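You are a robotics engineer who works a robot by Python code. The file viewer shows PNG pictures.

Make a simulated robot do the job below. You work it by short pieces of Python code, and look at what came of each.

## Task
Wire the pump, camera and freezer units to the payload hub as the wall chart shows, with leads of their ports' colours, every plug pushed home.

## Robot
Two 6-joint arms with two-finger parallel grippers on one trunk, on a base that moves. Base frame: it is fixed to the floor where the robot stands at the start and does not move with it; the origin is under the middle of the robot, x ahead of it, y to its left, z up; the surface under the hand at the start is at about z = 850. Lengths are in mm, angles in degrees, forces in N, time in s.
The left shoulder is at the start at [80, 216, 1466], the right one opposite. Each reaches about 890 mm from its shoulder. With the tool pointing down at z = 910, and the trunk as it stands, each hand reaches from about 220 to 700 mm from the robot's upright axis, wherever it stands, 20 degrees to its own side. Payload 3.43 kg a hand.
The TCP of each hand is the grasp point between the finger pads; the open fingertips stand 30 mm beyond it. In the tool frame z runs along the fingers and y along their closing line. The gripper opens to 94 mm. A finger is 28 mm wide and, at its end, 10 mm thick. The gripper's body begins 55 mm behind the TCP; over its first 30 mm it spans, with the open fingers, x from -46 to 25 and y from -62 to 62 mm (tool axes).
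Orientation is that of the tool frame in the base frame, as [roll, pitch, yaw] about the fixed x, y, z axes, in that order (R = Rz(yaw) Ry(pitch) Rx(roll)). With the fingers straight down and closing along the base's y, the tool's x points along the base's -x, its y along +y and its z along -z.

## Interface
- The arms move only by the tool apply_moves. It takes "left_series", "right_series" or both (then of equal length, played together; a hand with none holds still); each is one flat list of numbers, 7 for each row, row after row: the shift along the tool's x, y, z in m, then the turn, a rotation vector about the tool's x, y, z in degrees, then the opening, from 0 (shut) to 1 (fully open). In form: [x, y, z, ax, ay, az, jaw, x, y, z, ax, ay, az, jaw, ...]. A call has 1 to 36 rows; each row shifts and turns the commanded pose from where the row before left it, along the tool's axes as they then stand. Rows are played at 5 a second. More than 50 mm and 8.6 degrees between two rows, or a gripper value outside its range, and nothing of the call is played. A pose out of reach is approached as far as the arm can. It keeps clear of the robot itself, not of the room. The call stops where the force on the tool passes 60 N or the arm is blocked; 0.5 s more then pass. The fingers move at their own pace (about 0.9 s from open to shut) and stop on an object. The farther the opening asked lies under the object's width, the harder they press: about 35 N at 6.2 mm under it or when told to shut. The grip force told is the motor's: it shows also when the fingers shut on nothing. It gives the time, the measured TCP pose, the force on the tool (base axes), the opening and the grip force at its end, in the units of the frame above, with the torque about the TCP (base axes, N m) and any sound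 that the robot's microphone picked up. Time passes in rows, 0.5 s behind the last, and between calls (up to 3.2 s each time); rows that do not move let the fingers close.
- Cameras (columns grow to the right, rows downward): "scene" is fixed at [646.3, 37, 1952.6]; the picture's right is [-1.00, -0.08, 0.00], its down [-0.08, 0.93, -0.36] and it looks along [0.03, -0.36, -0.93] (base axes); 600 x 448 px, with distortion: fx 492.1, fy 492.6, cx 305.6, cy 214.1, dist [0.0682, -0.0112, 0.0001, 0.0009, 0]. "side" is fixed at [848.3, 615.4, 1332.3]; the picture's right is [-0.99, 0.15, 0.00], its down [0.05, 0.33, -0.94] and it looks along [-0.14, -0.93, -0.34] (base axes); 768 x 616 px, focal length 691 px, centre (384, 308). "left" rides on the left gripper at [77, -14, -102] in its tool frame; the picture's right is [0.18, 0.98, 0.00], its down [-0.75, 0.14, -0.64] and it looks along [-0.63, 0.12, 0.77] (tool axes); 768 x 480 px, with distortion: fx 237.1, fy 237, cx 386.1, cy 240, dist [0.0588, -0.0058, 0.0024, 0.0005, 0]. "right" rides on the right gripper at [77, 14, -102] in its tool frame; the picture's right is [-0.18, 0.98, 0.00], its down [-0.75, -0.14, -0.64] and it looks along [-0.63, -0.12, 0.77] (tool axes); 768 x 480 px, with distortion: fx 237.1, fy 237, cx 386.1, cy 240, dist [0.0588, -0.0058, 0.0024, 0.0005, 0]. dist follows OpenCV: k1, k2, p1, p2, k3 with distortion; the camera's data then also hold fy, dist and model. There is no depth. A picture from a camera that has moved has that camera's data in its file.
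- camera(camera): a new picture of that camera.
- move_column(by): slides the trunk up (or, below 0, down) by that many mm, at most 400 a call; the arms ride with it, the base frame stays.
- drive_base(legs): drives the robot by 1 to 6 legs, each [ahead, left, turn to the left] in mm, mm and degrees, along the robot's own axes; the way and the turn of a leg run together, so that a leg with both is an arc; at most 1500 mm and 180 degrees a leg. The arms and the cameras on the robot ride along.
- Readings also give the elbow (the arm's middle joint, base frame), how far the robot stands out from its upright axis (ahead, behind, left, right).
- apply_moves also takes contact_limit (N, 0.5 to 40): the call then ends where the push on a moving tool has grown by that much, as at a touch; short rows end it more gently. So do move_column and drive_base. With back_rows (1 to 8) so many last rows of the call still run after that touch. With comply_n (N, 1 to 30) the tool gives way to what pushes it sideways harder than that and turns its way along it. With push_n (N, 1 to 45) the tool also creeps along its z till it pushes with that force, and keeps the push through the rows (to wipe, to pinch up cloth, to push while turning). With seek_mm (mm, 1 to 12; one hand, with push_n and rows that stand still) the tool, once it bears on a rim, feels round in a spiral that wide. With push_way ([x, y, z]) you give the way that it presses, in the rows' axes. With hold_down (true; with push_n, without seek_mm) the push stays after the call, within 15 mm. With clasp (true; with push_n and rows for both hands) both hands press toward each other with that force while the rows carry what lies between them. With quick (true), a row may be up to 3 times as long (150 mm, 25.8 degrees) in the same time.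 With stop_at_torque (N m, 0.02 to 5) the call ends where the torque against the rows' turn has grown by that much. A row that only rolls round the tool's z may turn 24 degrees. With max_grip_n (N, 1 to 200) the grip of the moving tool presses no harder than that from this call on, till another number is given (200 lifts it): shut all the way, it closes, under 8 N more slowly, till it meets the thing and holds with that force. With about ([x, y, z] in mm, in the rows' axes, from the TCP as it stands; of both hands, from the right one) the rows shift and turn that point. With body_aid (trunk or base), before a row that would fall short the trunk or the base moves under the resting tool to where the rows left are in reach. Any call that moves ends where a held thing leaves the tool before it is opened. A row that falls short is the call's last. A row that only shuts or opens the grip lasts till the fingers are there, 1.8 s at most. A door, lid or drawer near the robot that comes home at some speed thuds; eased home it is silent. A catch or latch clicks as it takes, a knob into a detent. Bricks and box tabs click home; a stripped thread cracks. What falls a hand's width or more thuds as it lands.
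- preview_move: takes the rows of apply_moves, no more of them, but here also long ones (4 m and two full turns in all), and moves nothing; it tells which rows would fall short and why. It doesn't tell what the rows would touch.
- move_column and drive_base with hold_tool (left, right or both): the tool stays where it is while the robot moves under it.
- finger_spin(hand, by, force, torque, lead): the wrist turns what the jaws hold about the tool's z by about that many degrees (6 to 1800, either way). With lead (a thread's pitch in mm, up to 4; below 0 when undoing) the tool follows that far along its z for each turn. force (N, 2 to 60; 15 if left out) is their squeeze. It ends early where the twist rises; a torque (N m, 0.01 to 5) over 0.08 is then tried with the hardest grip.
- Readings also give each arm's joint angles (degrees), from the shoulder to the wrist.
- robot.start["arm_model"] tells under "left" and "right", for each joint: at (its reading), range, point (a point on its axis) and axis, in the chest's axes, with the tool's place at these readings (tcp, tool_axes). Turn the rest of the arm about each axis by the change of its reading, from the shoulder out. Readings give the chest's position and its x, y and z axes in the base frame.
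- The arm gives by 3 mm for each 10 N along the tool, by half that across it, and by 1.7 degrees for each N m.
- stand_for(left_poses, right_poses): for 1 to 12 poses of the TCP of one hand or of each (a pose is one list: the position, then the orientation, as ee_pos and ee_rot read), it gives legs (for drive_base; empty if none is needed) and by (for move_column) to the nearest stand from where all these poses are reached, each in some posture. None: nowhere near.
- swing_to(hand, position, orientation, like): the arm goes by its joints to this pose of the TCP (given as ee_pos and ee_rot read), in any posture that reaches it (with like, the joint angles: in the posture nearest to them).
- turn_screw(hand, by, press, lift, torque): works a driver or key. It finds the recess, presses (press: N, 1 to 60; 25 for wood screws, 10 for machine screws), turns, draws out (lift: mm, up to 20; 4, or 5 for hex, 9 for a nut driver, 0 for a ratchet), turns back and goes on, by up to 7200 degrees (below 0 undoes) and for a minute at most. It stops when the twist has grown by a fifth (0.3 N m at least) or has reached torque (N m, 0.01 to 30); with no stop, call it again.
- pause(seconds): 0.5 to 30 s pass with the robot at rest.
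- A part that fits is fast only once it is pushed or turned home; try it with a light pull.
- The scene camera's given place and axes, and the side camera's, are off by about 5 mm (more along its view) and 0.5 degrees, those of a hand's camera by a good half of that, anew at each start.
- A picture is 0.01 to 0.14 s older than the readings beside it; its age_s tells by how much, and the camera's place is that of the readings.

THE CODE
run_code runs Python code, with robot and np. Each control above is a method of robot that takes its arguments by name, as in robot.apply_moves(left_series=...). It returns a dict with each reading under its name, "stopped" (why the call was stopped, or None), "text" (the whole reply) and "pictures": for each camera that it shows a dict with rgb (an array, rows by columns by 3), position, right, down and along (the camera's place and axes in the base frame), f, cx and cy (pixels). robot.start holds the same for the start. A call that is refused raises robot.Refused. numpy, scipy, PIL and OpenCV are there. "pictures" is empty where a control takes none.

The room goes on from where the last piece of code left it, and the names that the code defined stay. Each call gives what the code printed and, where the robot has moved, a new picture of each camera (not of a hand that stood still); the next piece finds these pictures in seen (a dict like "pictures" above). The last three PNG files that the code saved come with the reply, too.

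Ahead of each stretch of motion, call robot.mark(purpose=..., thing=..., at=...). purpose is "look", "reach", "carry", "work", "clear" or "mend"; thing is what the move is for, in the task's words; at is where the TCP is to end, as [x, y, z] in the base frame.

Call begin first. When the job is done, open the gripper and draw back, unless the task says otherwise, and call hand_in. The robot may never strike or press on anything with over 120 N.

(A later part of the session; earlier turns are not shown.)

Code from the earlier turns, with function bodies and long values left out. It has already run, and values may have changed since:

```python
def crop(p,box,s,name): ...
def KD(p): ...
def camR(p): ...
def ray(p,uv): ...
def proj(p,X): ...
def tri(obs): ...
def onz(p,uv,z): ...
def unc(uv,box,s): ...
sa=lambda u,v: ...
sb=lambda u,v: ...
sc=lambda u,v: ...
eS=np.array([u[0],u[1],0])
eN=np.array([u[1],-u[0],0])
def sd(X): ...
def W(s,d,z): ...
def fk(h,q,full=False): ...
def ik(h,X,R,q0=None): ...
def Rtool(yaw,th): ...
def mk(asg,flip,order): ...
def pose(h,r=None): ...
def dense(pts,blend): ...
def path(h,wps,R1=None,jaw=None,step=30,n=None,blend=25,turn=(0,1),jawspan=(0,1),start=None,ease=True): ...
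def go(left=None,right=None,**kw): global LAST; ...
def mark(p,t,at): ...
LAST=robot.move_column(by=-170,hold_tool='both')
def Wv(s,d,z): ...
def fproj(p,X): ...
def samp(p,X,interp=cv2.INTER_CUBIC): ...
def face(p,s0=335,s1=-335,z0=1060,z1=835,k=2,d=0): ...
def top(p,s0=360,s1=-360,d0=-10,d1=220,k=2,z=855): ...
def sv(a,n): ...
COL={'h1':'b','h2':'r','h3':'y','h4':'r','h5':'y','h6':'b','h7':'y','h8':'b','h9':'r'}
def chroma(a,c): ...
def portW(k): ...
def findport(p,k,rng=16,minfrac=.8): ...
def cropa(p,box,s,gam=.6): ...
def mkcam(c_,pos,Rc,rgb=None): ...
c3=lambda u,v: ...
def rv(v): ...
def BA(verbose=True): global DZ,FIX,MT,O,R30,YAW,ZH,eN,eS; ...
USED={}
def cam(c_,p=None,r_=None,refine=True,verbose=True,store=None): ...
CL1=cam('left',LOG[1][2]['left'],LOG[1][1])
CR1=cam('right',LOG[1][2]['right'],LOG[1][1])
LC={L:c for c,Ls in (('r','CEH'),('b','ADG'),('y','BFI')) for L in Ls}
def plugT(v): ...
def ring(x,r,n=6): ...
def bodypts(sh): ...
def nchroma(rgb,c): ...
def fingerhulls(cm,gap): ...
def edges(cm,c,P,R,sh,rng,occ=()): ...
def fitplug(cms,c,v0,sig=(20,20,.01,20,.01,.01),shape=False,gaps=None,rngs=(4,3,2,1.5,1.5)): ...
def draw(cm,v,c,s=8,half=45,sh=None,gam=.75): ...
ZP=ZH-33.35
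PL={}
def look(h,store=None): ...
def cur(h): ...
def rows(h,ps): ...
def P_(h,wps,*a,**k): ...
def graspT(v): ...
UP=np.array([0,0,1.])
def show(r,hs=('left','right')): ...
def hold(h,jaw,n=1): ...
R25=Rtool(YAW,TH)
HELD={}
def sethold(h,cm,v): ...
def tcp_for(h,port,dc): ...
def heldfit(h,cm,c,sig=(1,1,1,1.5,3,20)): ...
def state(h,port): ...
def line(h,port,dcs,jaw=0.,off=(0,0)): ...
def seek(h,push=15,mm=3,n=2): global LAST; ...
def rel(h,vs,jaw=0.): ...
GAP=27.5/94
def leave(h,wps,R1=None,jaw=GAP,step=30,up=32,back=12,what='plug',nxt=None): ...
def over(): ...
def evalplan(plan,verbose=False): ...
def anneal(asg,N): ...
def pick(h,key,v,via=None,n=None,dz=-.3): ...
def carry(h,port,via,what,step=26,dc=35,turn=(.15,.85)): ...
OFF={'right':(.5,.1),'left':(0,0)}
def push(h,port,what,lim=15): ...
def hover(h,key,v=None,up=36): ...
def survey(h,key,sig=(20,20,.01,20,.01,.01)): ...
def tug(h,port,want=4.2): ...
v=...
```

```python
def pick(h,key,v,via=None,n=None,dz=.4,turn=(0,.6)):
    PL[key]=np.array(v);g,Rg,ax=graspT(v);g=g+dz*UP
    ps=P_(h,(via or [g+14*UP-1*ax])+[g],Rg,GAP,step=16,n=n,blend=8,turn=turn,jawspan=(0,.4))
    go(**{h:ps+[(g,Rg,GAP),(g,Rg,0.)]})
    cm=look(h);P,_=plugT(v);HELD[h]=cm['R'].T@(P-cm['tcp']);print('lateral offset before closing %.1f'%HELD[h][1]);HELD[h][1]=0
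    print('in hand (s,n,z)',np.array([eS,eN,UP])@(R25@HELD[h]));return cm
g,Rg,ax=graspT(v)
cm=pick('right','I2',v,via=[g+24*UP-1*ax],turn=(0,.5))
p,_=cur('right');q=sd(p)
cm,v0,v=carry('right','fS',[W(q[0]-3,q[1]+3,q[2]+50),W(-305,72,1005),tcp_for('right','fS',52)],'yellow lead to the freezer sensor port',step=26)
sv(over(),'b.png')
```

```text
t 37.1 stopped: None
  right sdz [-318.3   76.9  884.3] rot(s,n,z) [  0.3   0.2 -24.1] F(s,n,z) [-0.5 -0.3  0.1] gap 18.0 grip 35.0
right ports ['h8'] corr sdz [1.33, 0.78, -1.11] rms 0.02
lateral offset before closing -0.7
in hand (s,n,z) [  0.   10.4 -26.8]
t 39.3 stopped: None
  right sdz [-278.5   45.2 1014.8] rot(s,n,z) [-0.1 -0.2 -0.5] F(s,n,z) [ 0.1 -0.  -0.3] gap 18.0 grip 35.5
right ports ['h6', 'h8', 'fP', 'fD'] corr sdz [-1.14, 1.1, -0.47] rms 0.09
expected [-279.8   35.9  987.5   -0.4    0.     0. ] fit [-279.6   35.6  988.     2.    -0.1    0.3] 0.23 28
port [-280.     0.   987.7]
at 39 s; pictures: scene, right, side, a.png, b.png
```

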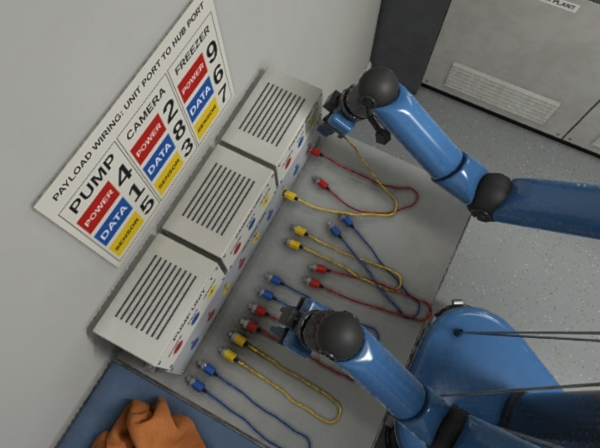

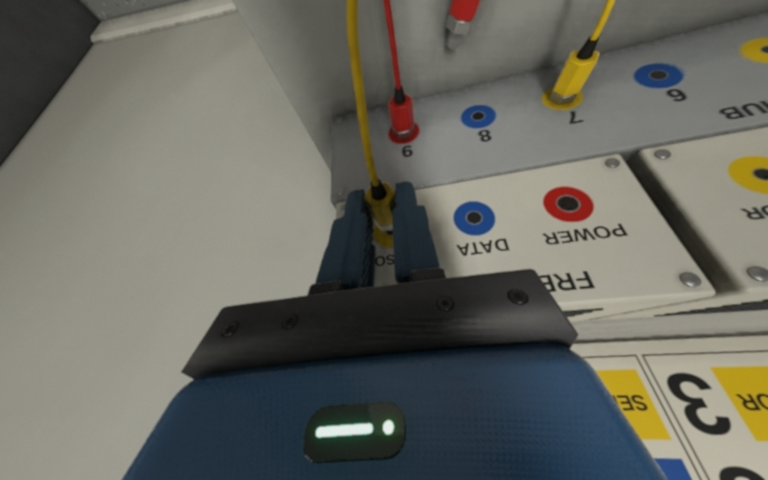

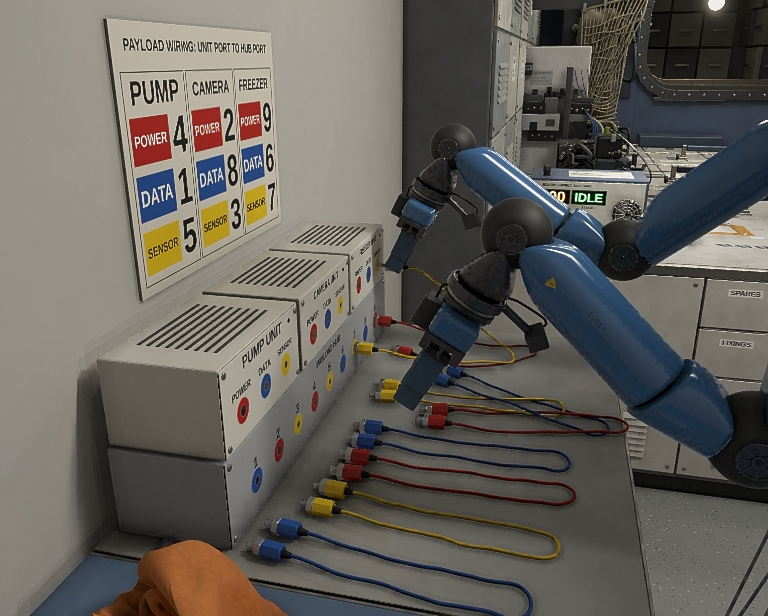

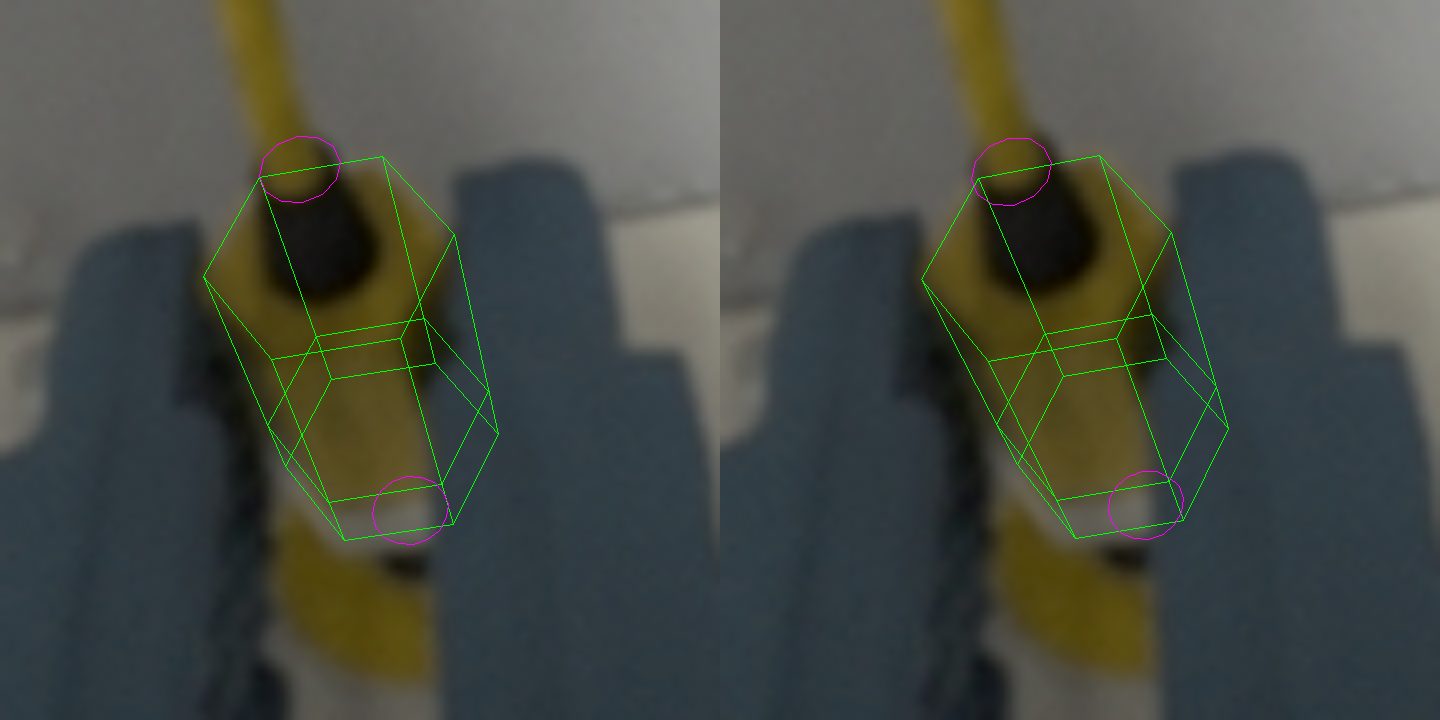

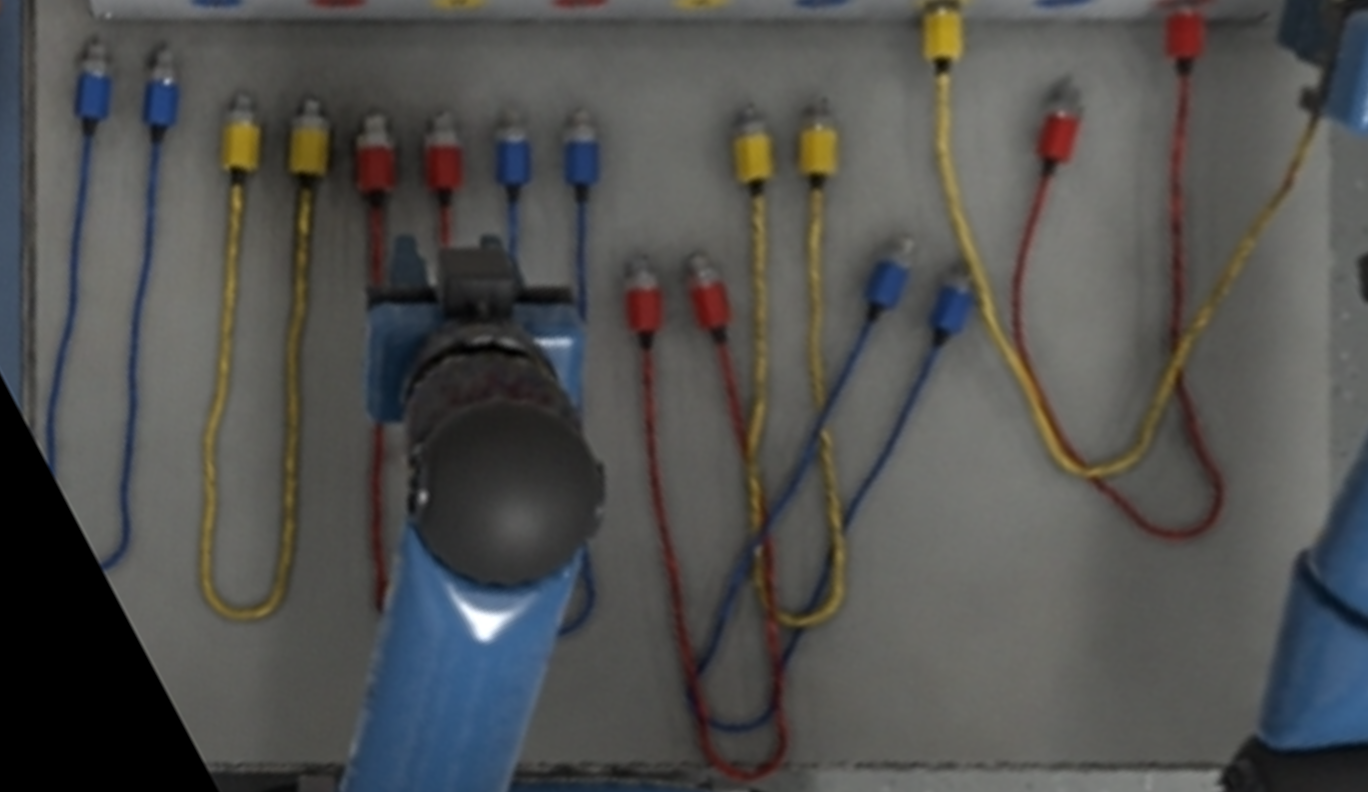

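```python
def tug(h,port,want=4.):
    F=np.array(LAST[h+'_force']);d0=sd(cur(h)[0])[1]
    v_=-((want-F@eN)/1.9+.5)*eN+np.clip(F@eS/5,-.8,.8)*eS+np.clip(F[2]/6,-.5,.5)*UP
    go(**{h:rel(h,[v_*.6,v_,v_,v_])})
    cm,q=state(h,port);Fn=np.array(LAST[h+'_force'])@eN;mv=sd(cur(h)[0])[1]-d0
    ok=Fn>2.0 and mv<1.2;print('pull %.1f N, moved %.1f mm'%(Fn,mv),'HOLDS' if ok else 'CHECK');return ok
def insert(h,port,what):
    cm,q=push(h,port,what)
    if 'snap' in LAST['text'] and q[1]<21.5: return tug(h,port)
    print('NOT HOME');return False
ok=insert('right','fS','yellow plug into the freezer sensor port')
```

```text
t 41.8 stopped: stopped in row 9 (right hand): the force on the tool changed by as much as was asked; the commanded pose now lies on the row's line, as far along as the tool got
  right sdz [-279.9   27.5 1015.1] rot(s,n,z) [0.8 0.4 0.2] F(s,n,z) [ 2.  -4.6  1.2] gap 18.0 grip 35.0
   ['heard: snap', "stopped in row 9 (right hand): the force on the tool changed by as much as was asked; the commanded pose now lies on the row's line, as far along as the tool got"]
right ports ['h6', 'h8', 'fP', 'fD'] corr sdz [-0.24, 2.14, -0.37] rms 0.05
plug centre rel. port (s,d,z) [ 0.1 19.6  0.1]
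t 42.6 stopped: None
  right sdz [-279.8   27.9 1014.6] rot(s,n,z) [-0.2  0.3  0.2] F(s,n,z) [0.1 5.2 1.7] gap 18.0 grip 35.1
right ports ['h6', 'h8', 'fP', 'fD'] corr sdz [-0.29, 2.14, -0.57] rms 0.06
plug centre rel. port (s,d,z) [ 0.  19.6 -0.5]
pull 5.2 N, moved 0.5 mm HOLDS
at 43 s; pictures: scene, right, side, a.png
```

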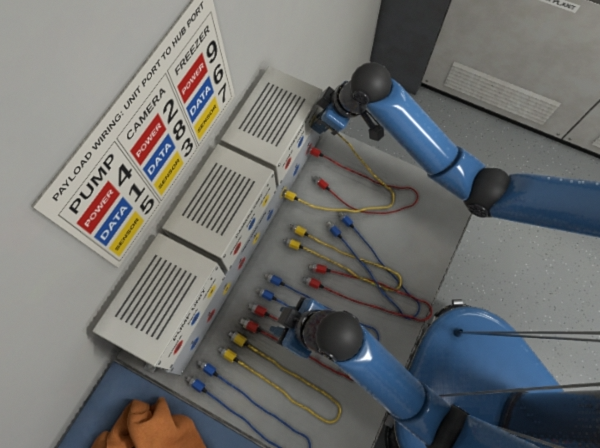

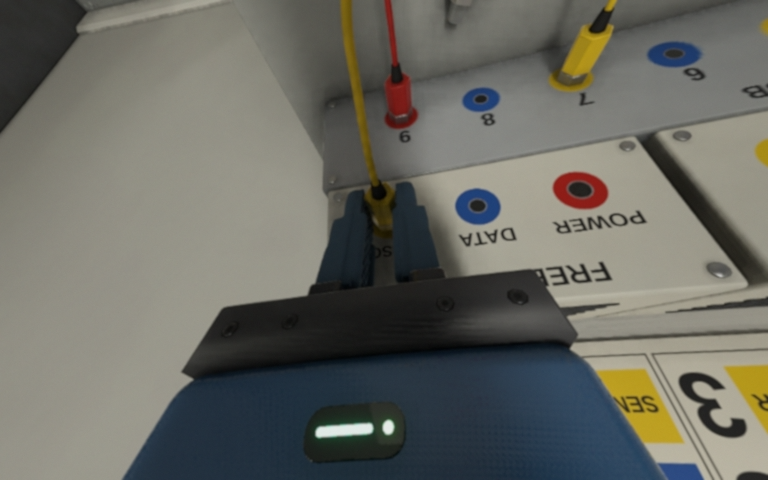

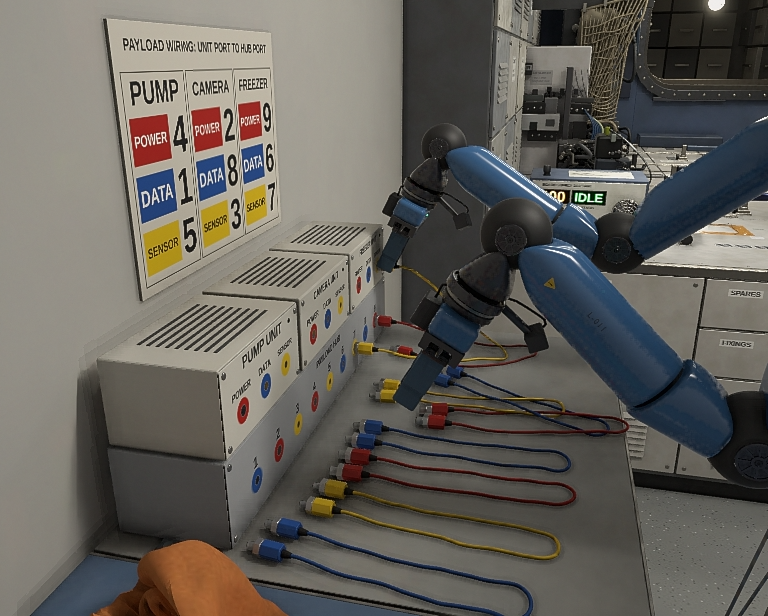

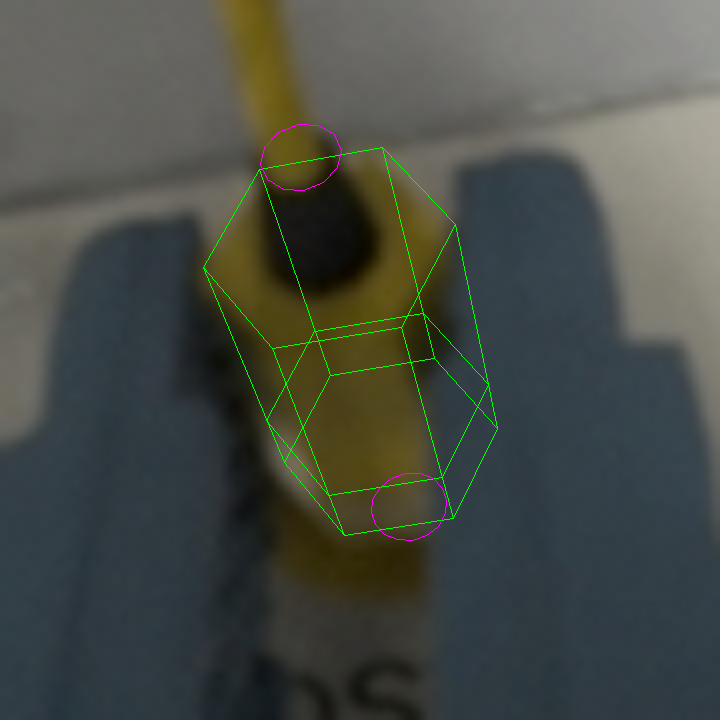

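```python
def fixed(): return [cam(c,robot.camera(camera=c)['pictures'][c]) for c in ('scene','side')]
ct,cs=fixed()
def avgpic(c,n=6):
    return cam(c,{'rgb':np.mean([robot.camera(camera=c)['pictures'][c]['rgb'].astype(float) for _ in range(n)],0).round().astype(np.uint8)})
ct,cs=avgpic('scene'),avgpic('side')
sv(top(ct,s0=-60,s1=-300,d0=0,d1=280,k=4,z=856),'a.png')
sv(cropa(cs,(340,250,560,410),6,.8),'b.png')
for k in ('G1','G2','H1'):
    v0=PL[k] if k!='H1' else [-208,68,ZP,-12,0,0];f=fitplug([ct],LC[k[0]],v0);print(k,f[0][:4],f[1:])
```

```text
G1 [-110.7  149.3  856.3  -24.2] (0.15230809254751582, 19)
G2 [-146.4  163.3  856.3  -22.8] (0.15916845670828655, 19)
H1 [-205.4   68.6  856.3  -14.2] (0.2412970341356542, 17)
at 43 s; pictures: a.png, b.png
```

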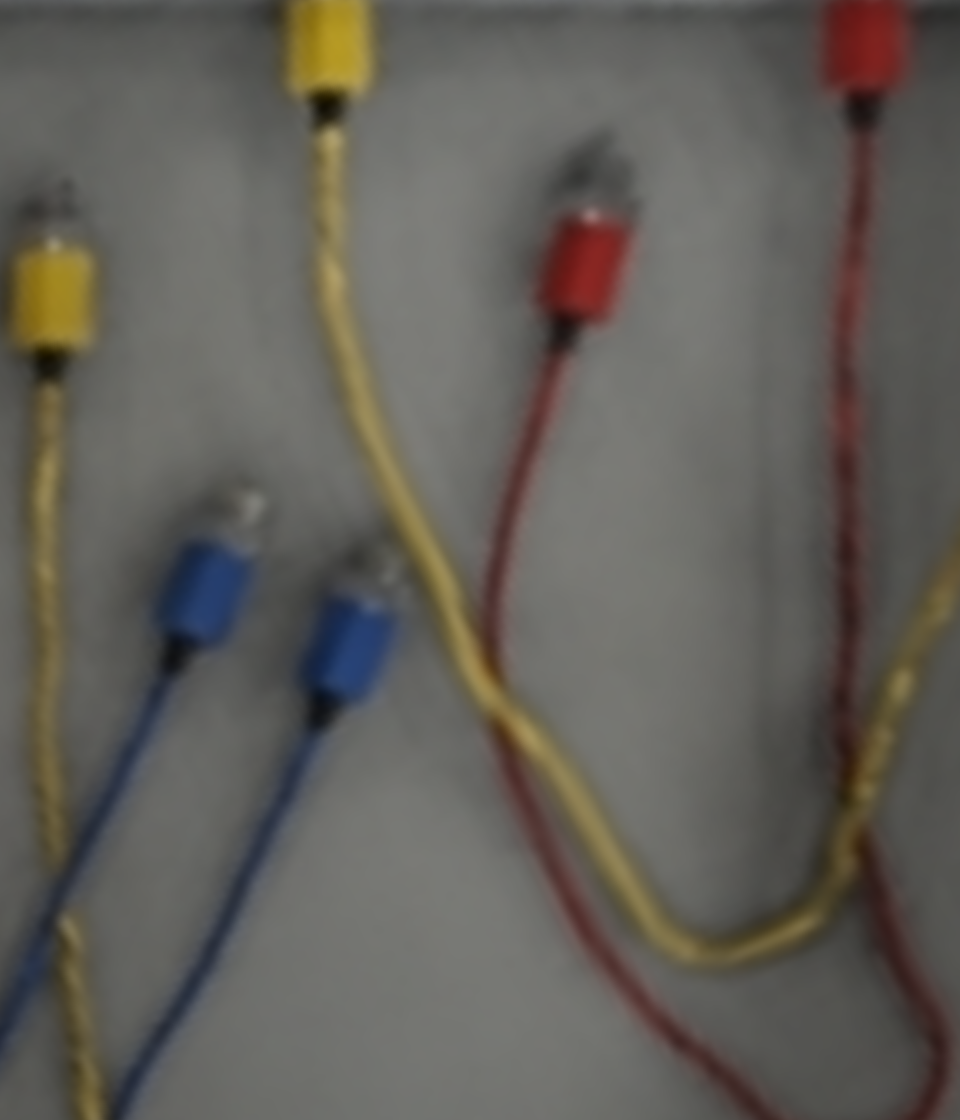

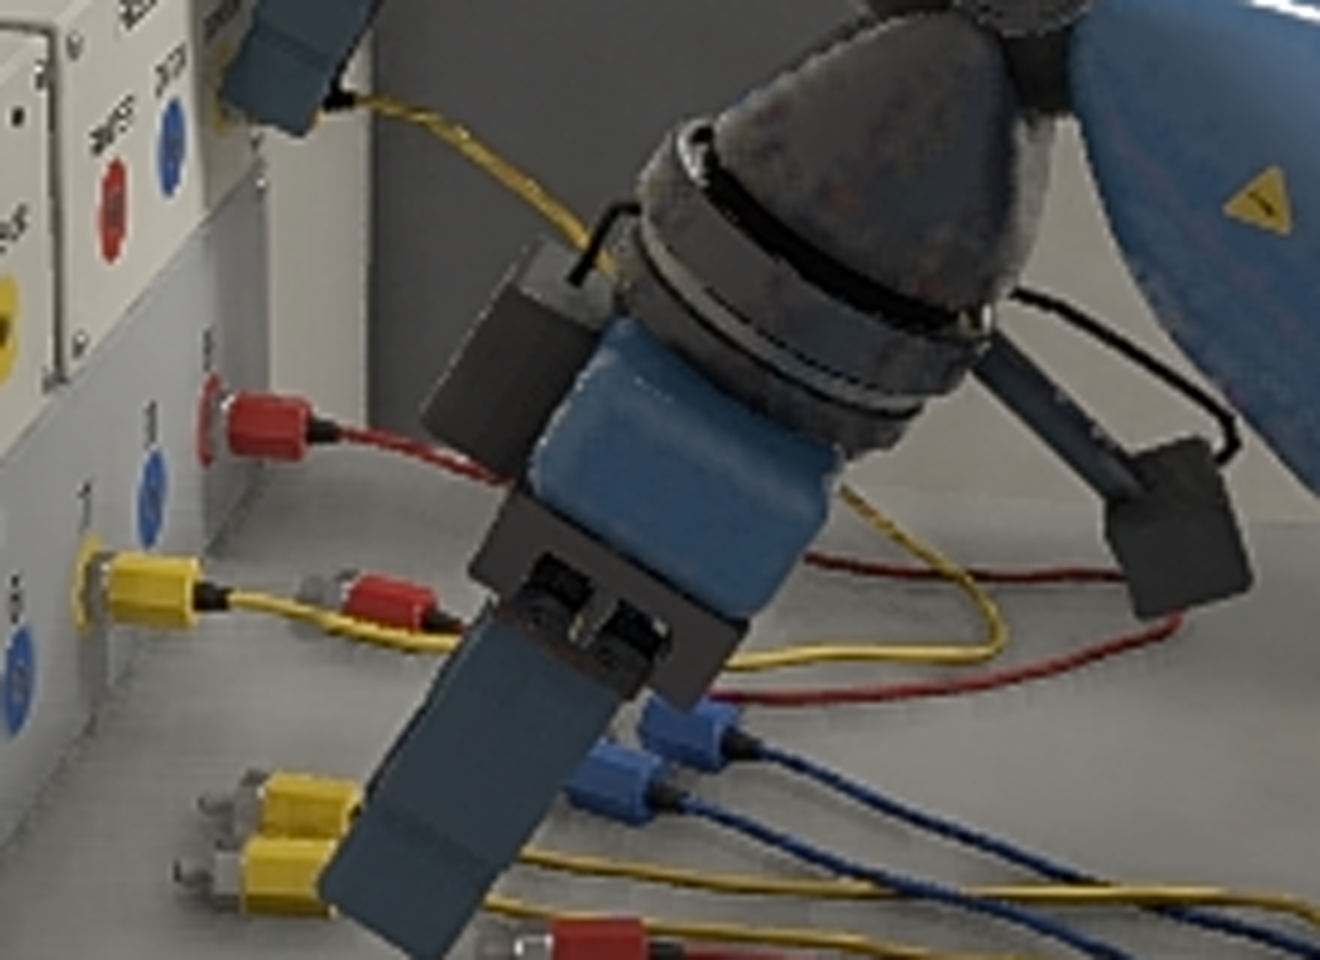

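```python
g,Rg,ax=graspT(PL['G2'])
leave('right',[W(-215,100,1040),W(-150,170,975),g+36*UP-16*ax],Rg,what='yellow plug in the freezer sensor port',nxt='blue lead for the camera, hub end',step=34)
cm,v=survey('right','G2')
sv(np.hstack([cropa(CL1,(215,0,335,130),6,.8),cropa(CR1,(620,50,768,180),6,.8)]),'c.png')
```

```text
t 43.5 stopped: None
  right sdz [-280.2   27.8 1014.6] rot(s,n,z) [-0.2  0.3  0.2] F(s,n,z) [ 0.1 -0.2 -0.6] gap 28.0 grip 0.1
t 46.1 stopped: None
  right sdz [-136.6  190.4  920.1] rot(s,n,z) [  0.1  -0.3 -23.1] F(s,n,z) [-1.4 -0.5  0.1] gap 28.0 grip 0.2
right ports ['h5', 'h6', 'cD'] corr sdz [0.92, -0.57, -1.19] rms 0.05
G2 was [-145.9  163.9  856.3  -23.1] now [-146.1  164.5  856.3  -23.4] 0.36 67
at 46 s; pictures: scene, right, side, a.png, b.png, c.png
```

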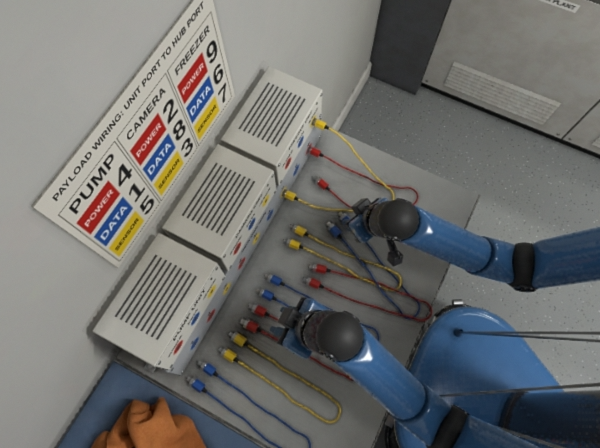

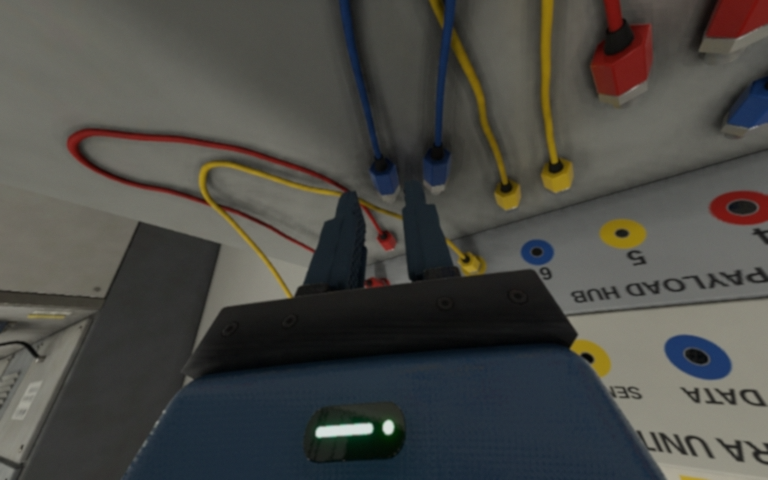

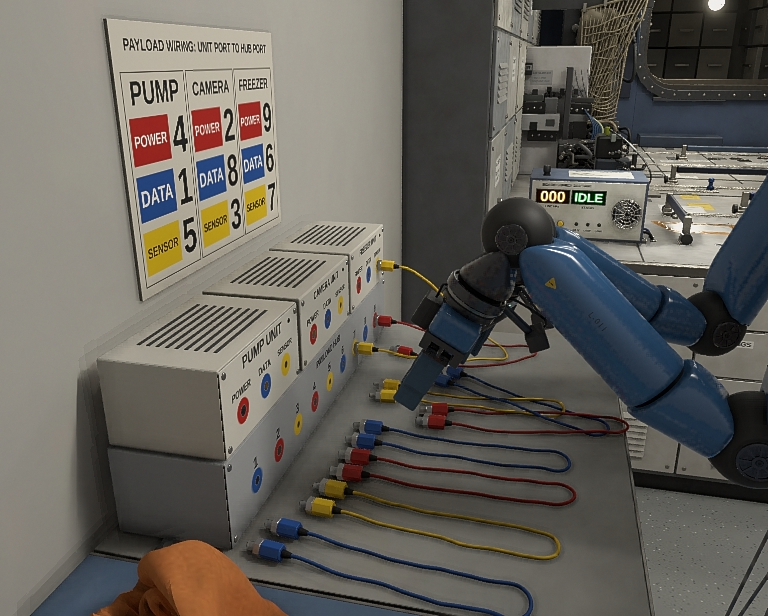

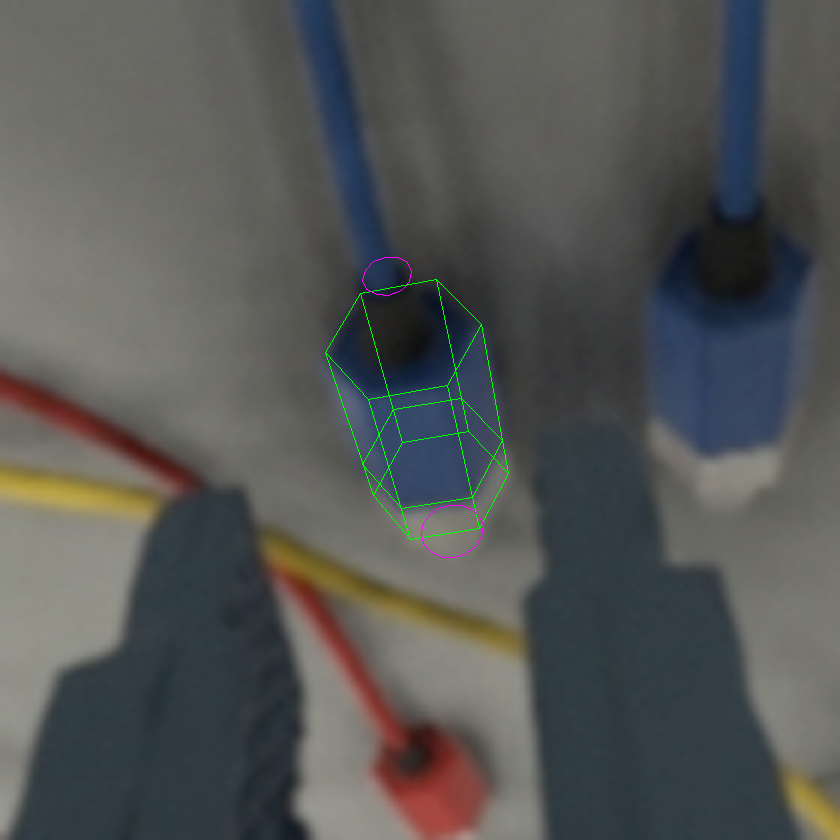

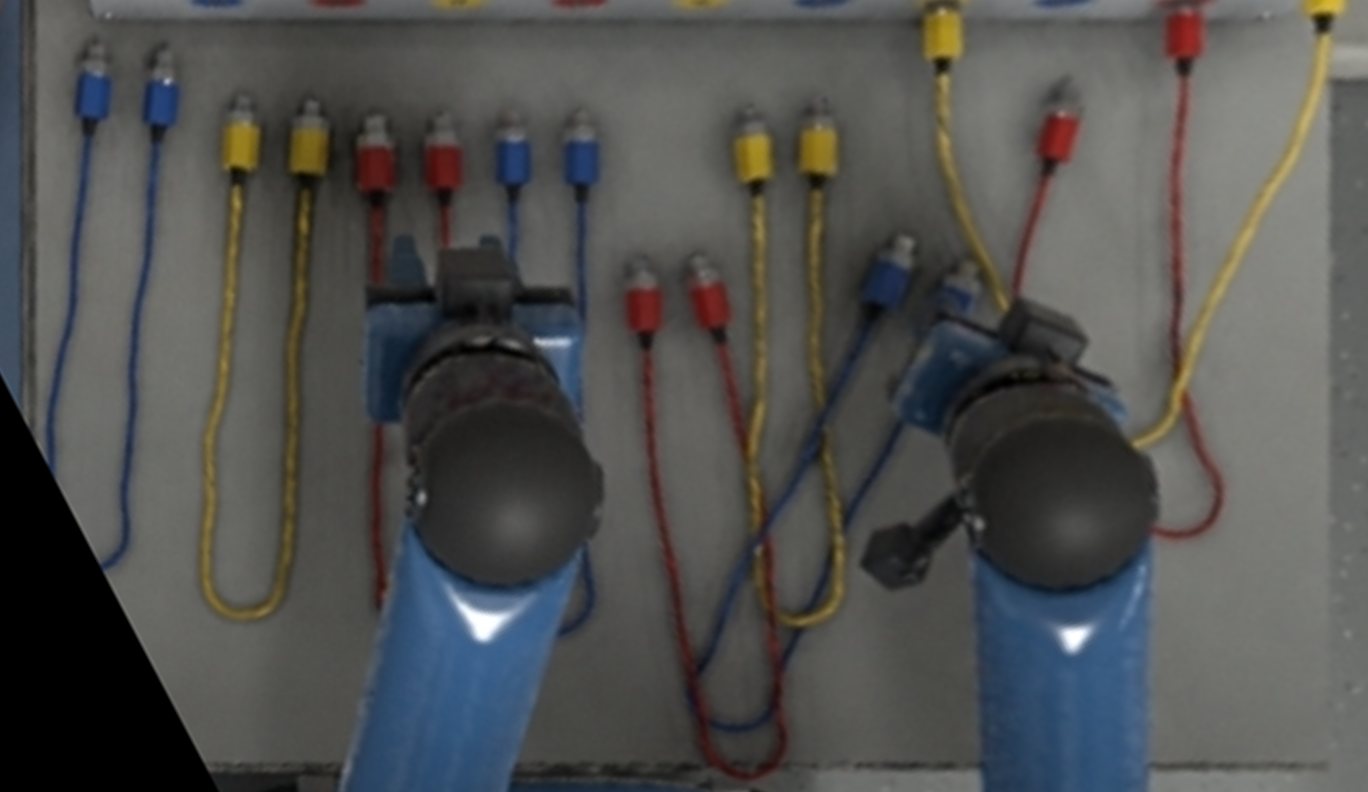

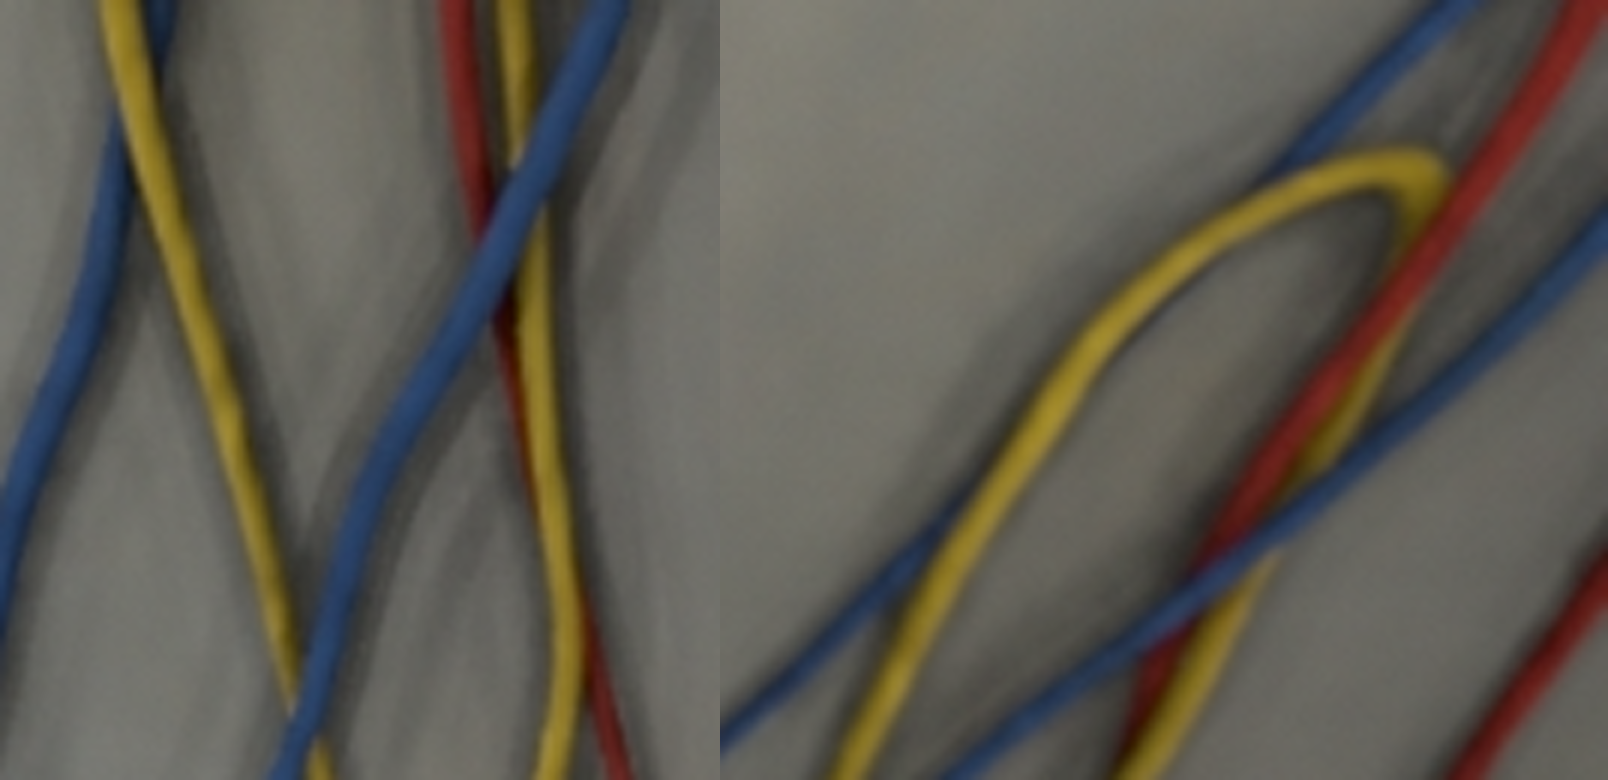

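```python
g,Rg,ax=graspT(v)
cm=pick('right','G2',v,via=[g+3*UP-12*ax],n=5)
p,_=cur('right');q=sd(p)
cm,v0,v=carry('right','h8',[W(q[0]+2,q[1]+3,q[2]+50),W(-180,110,935),tcp_for('right','h8',52)+3*UP],'blue lead to hub port 8',step=22)
sv(over(),'b.png')
```

```text
t 47.7 stopped: None
  right sdz [-141.5  171.1  882.5] rot(s,n,z) [  0.2   0.1 -23.5] F(s,n,z) [-0.4 -0.2  0.5] gap 17.9 grip 34.5
right ports ['h5'] corr sdz [0.41, 0.17, -0.22] rms 0.01
lateral offset before closing -1.9
in hand (s,n,z) [  0.    8.3 -25.9]
t 50.4 stopped: None
  right sdz [-195.3   45.8  914.9] rot(s,n,z) [-0.1 -0.2  0. ] F(s,n,z) [ 0.1 -0.8 -0.5] gap 18.2 grip 34.2
right ports ['h5', 'h6', 'cS'] corr sdz [-0.81, 0.45, -0.34] rms 0.10
expected [-196.2   37.9  888.6    0.     0.1    0. ] fit [-196.2   37.   889.2    0.9   -4.3   -0.4] 0.18 27
port [-195.    -0.   889.7]
at 50 s; pictures: scene, right, side, a.png, b.png
```

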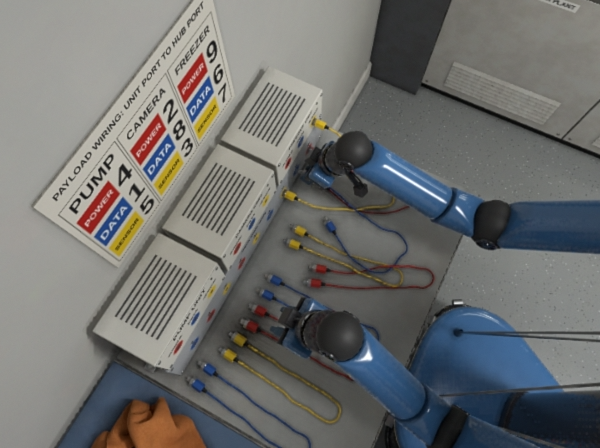

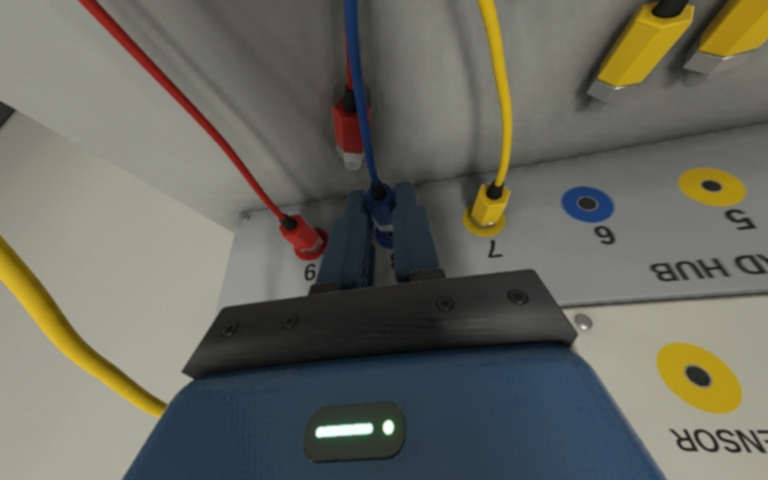

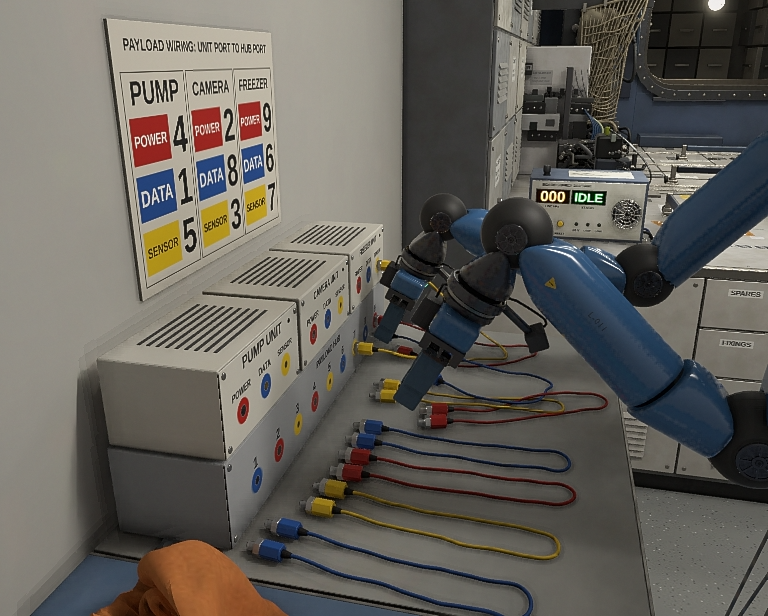

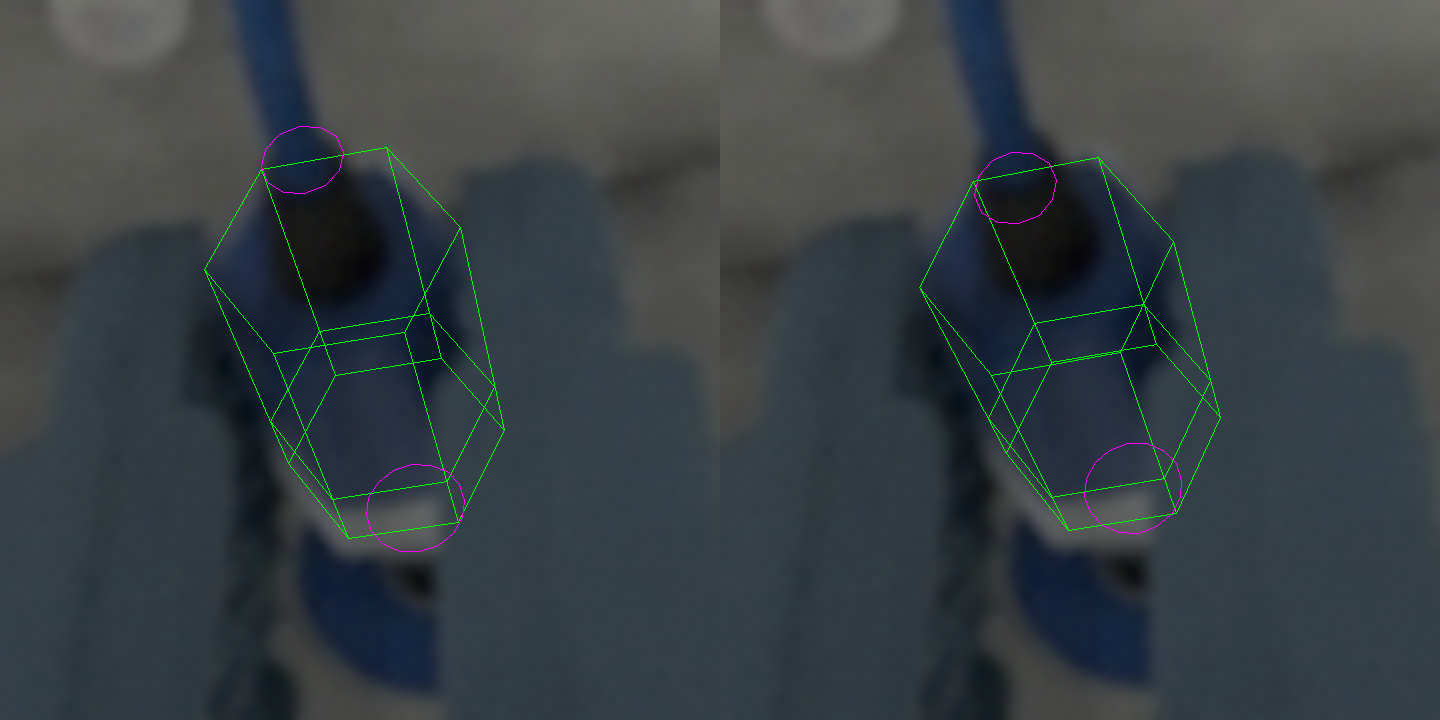

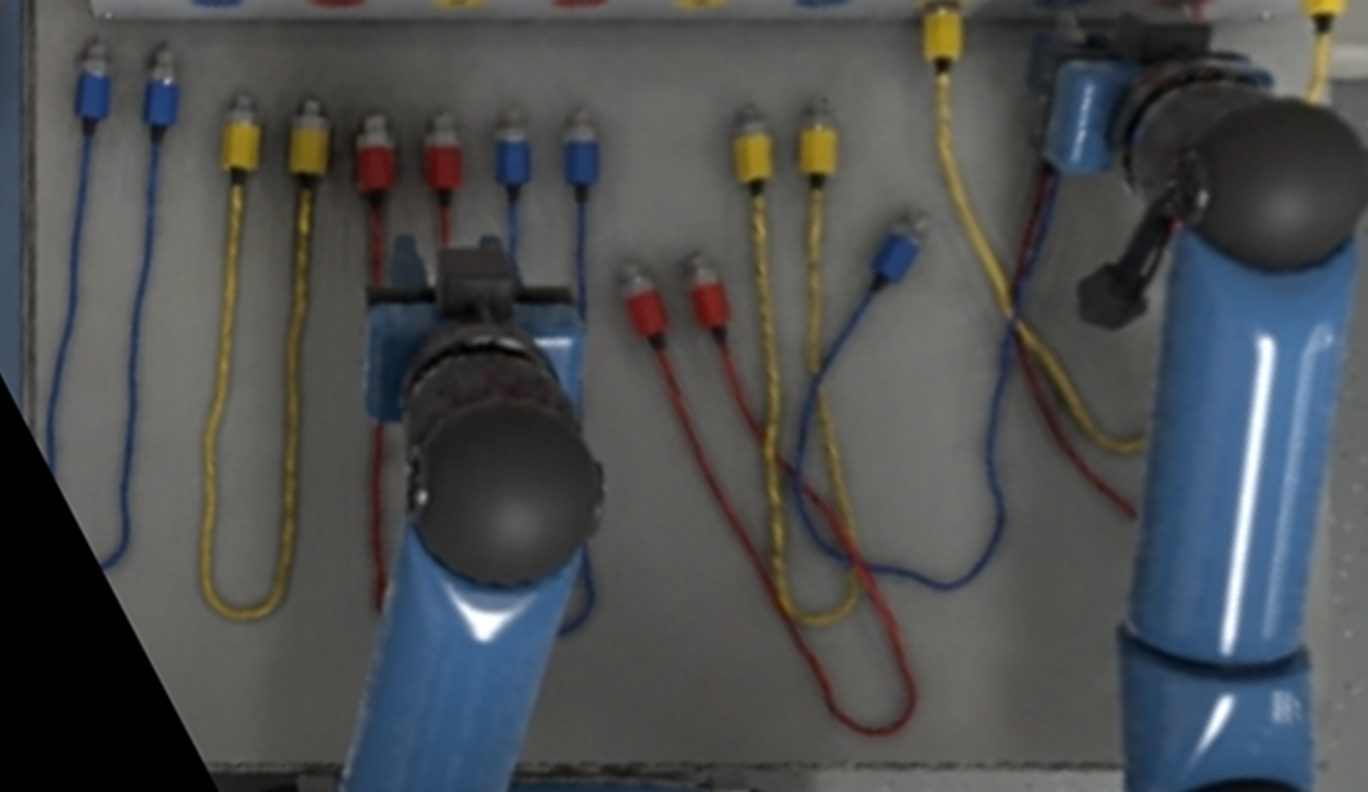

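```python
HELD['right']=HELD['right']+R25.T@(1.0*eN+.1*UP);OFF['right']=(.35,.05)
ok=insert('right','h8','blue plug into hub port 8')
```

```text
t 52.6 stopped: stopped in row 9 (right hand): the force on the tool changed by as much as was asked; the commanded pose now lies on the row's line, as far along as the tool got
  right sdz [-194.1   28.7  917.1] rot(s,n,z) [0.8 0.4 0.3] F(s,n,z) [ 0.5 -3.9 -0.9] gap 18.2 grip 35.0
   ['heard: snap', "stopped in row 9 (right hand): the force on the tool changed by as much as was asked; the commanded pose now lies on the row's line, as far along as the tool got"]
right ports ['h6'] corr sdz [-0.29, 0.13, -0.63] rms 0.01
plug centre rel. port (s,d,z) [ 0.8 19.9  0.8]
t 53.5 stopped: None
  right sdz [-194.    29.2  916.6] rot(s,n,z) [-0.2  0.2  0.2] F(s,n,z) [ 0.9  5.7 -0.3] gap 18.2 grip 35.1
right ports ['h6'] corr sdz [-0.15, 0.3, -0.77] rms 0.02
plug centre rel. port (s,d,z) [ 1.  20.1  0.4]
pull 5.7 N, moved 0.7 mm HOLDS
at 54 s; pictures: scene, right, side, a.png
```

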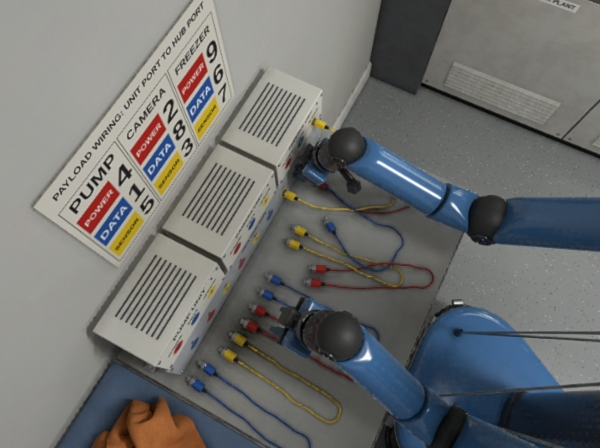

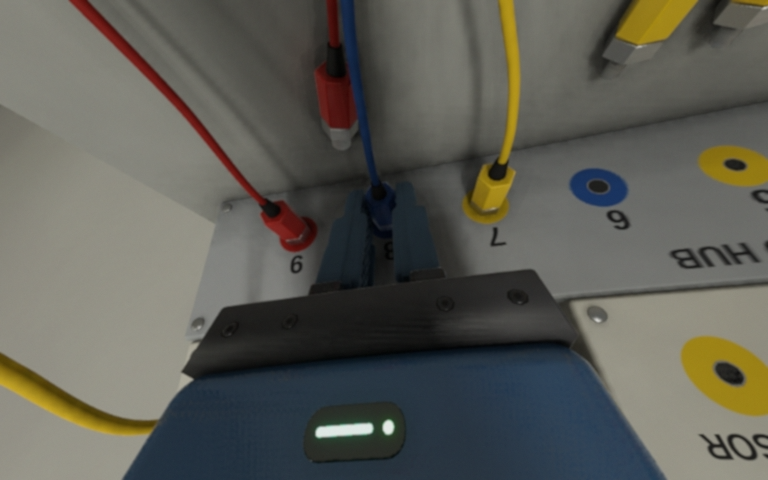

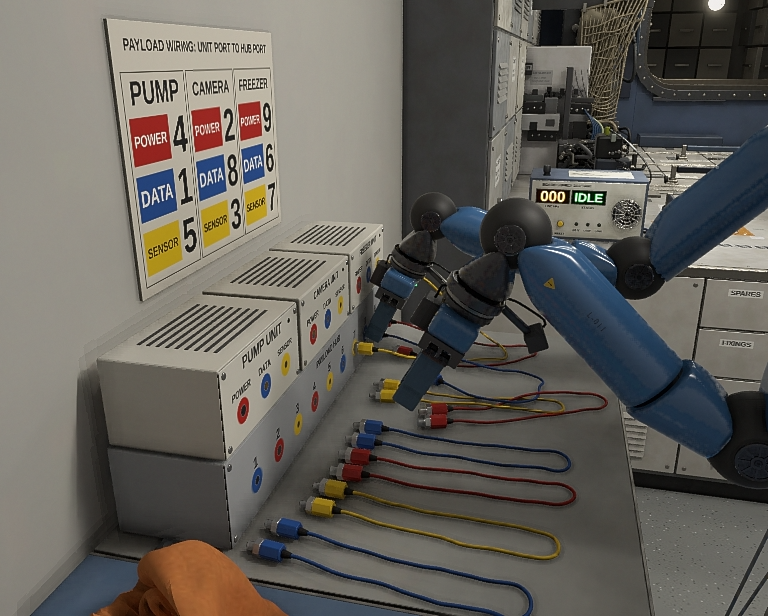

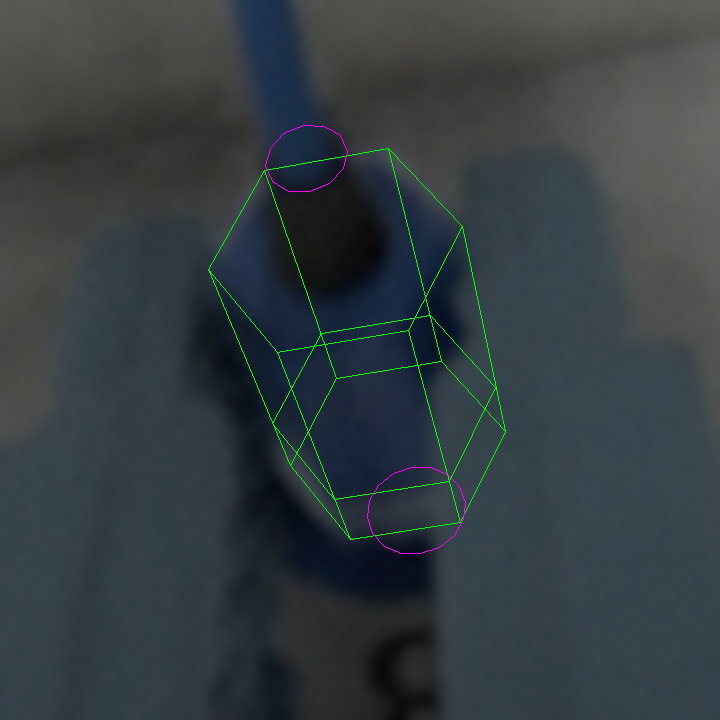

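```python
cm=look('right');f=fitplug([cm],'r',[-205.4,68.6,ZP,-14,0,0]);print(f[0][:4],f[1:]);PL['H1']=f[0][:6]
g,Rg,ax=graspT(PL['H1']);lf=np.cross(UP,ax);print(sd(g))
pre=g-17*lf+24*UP-4*ax
leave('right',[pre+36*UP,pre],Rg,what='blue plug in hub port 8',nxt='red lead for the freezer, unit end',step=24,up=26,back=14)
cm,v=survey('right','H1')
```

```text
right ports ['h6'] corr sdz [-0.17, 0.3, -0.8] rms 0.02
[-205.4   68.2  856.3  -16.8] (0.45125990619181655, 91)
[-202.5   77.8  882.2]
t 54.4 stopped: None
  right sdz [-194.4   31.1  916.6] rot(s,n,z) [-0.2  0.2  0.2] F(s,n,z) [-0.5  0.3 -0.6] gap 28.0 grip 0.2
t 55.9 stopped: None
  right sdz [-216.6   86.   906.5] rot(s,n,z) [  0.2  -0.1 -16.9] F(s,n,z) [ 0.  -0.2  0.4] gap 28.0 grip 0.0
right ports ['h6'] corr sdz [0.51, 0.4, -0.31] rms 0.01
H1 was [-205.4   68.2  856.3  -16.8] now [-205.5   68.1  856.3  -13.4] 0.57 52
at 56 s; pictures: scene, right, side, a.png, b.png
```

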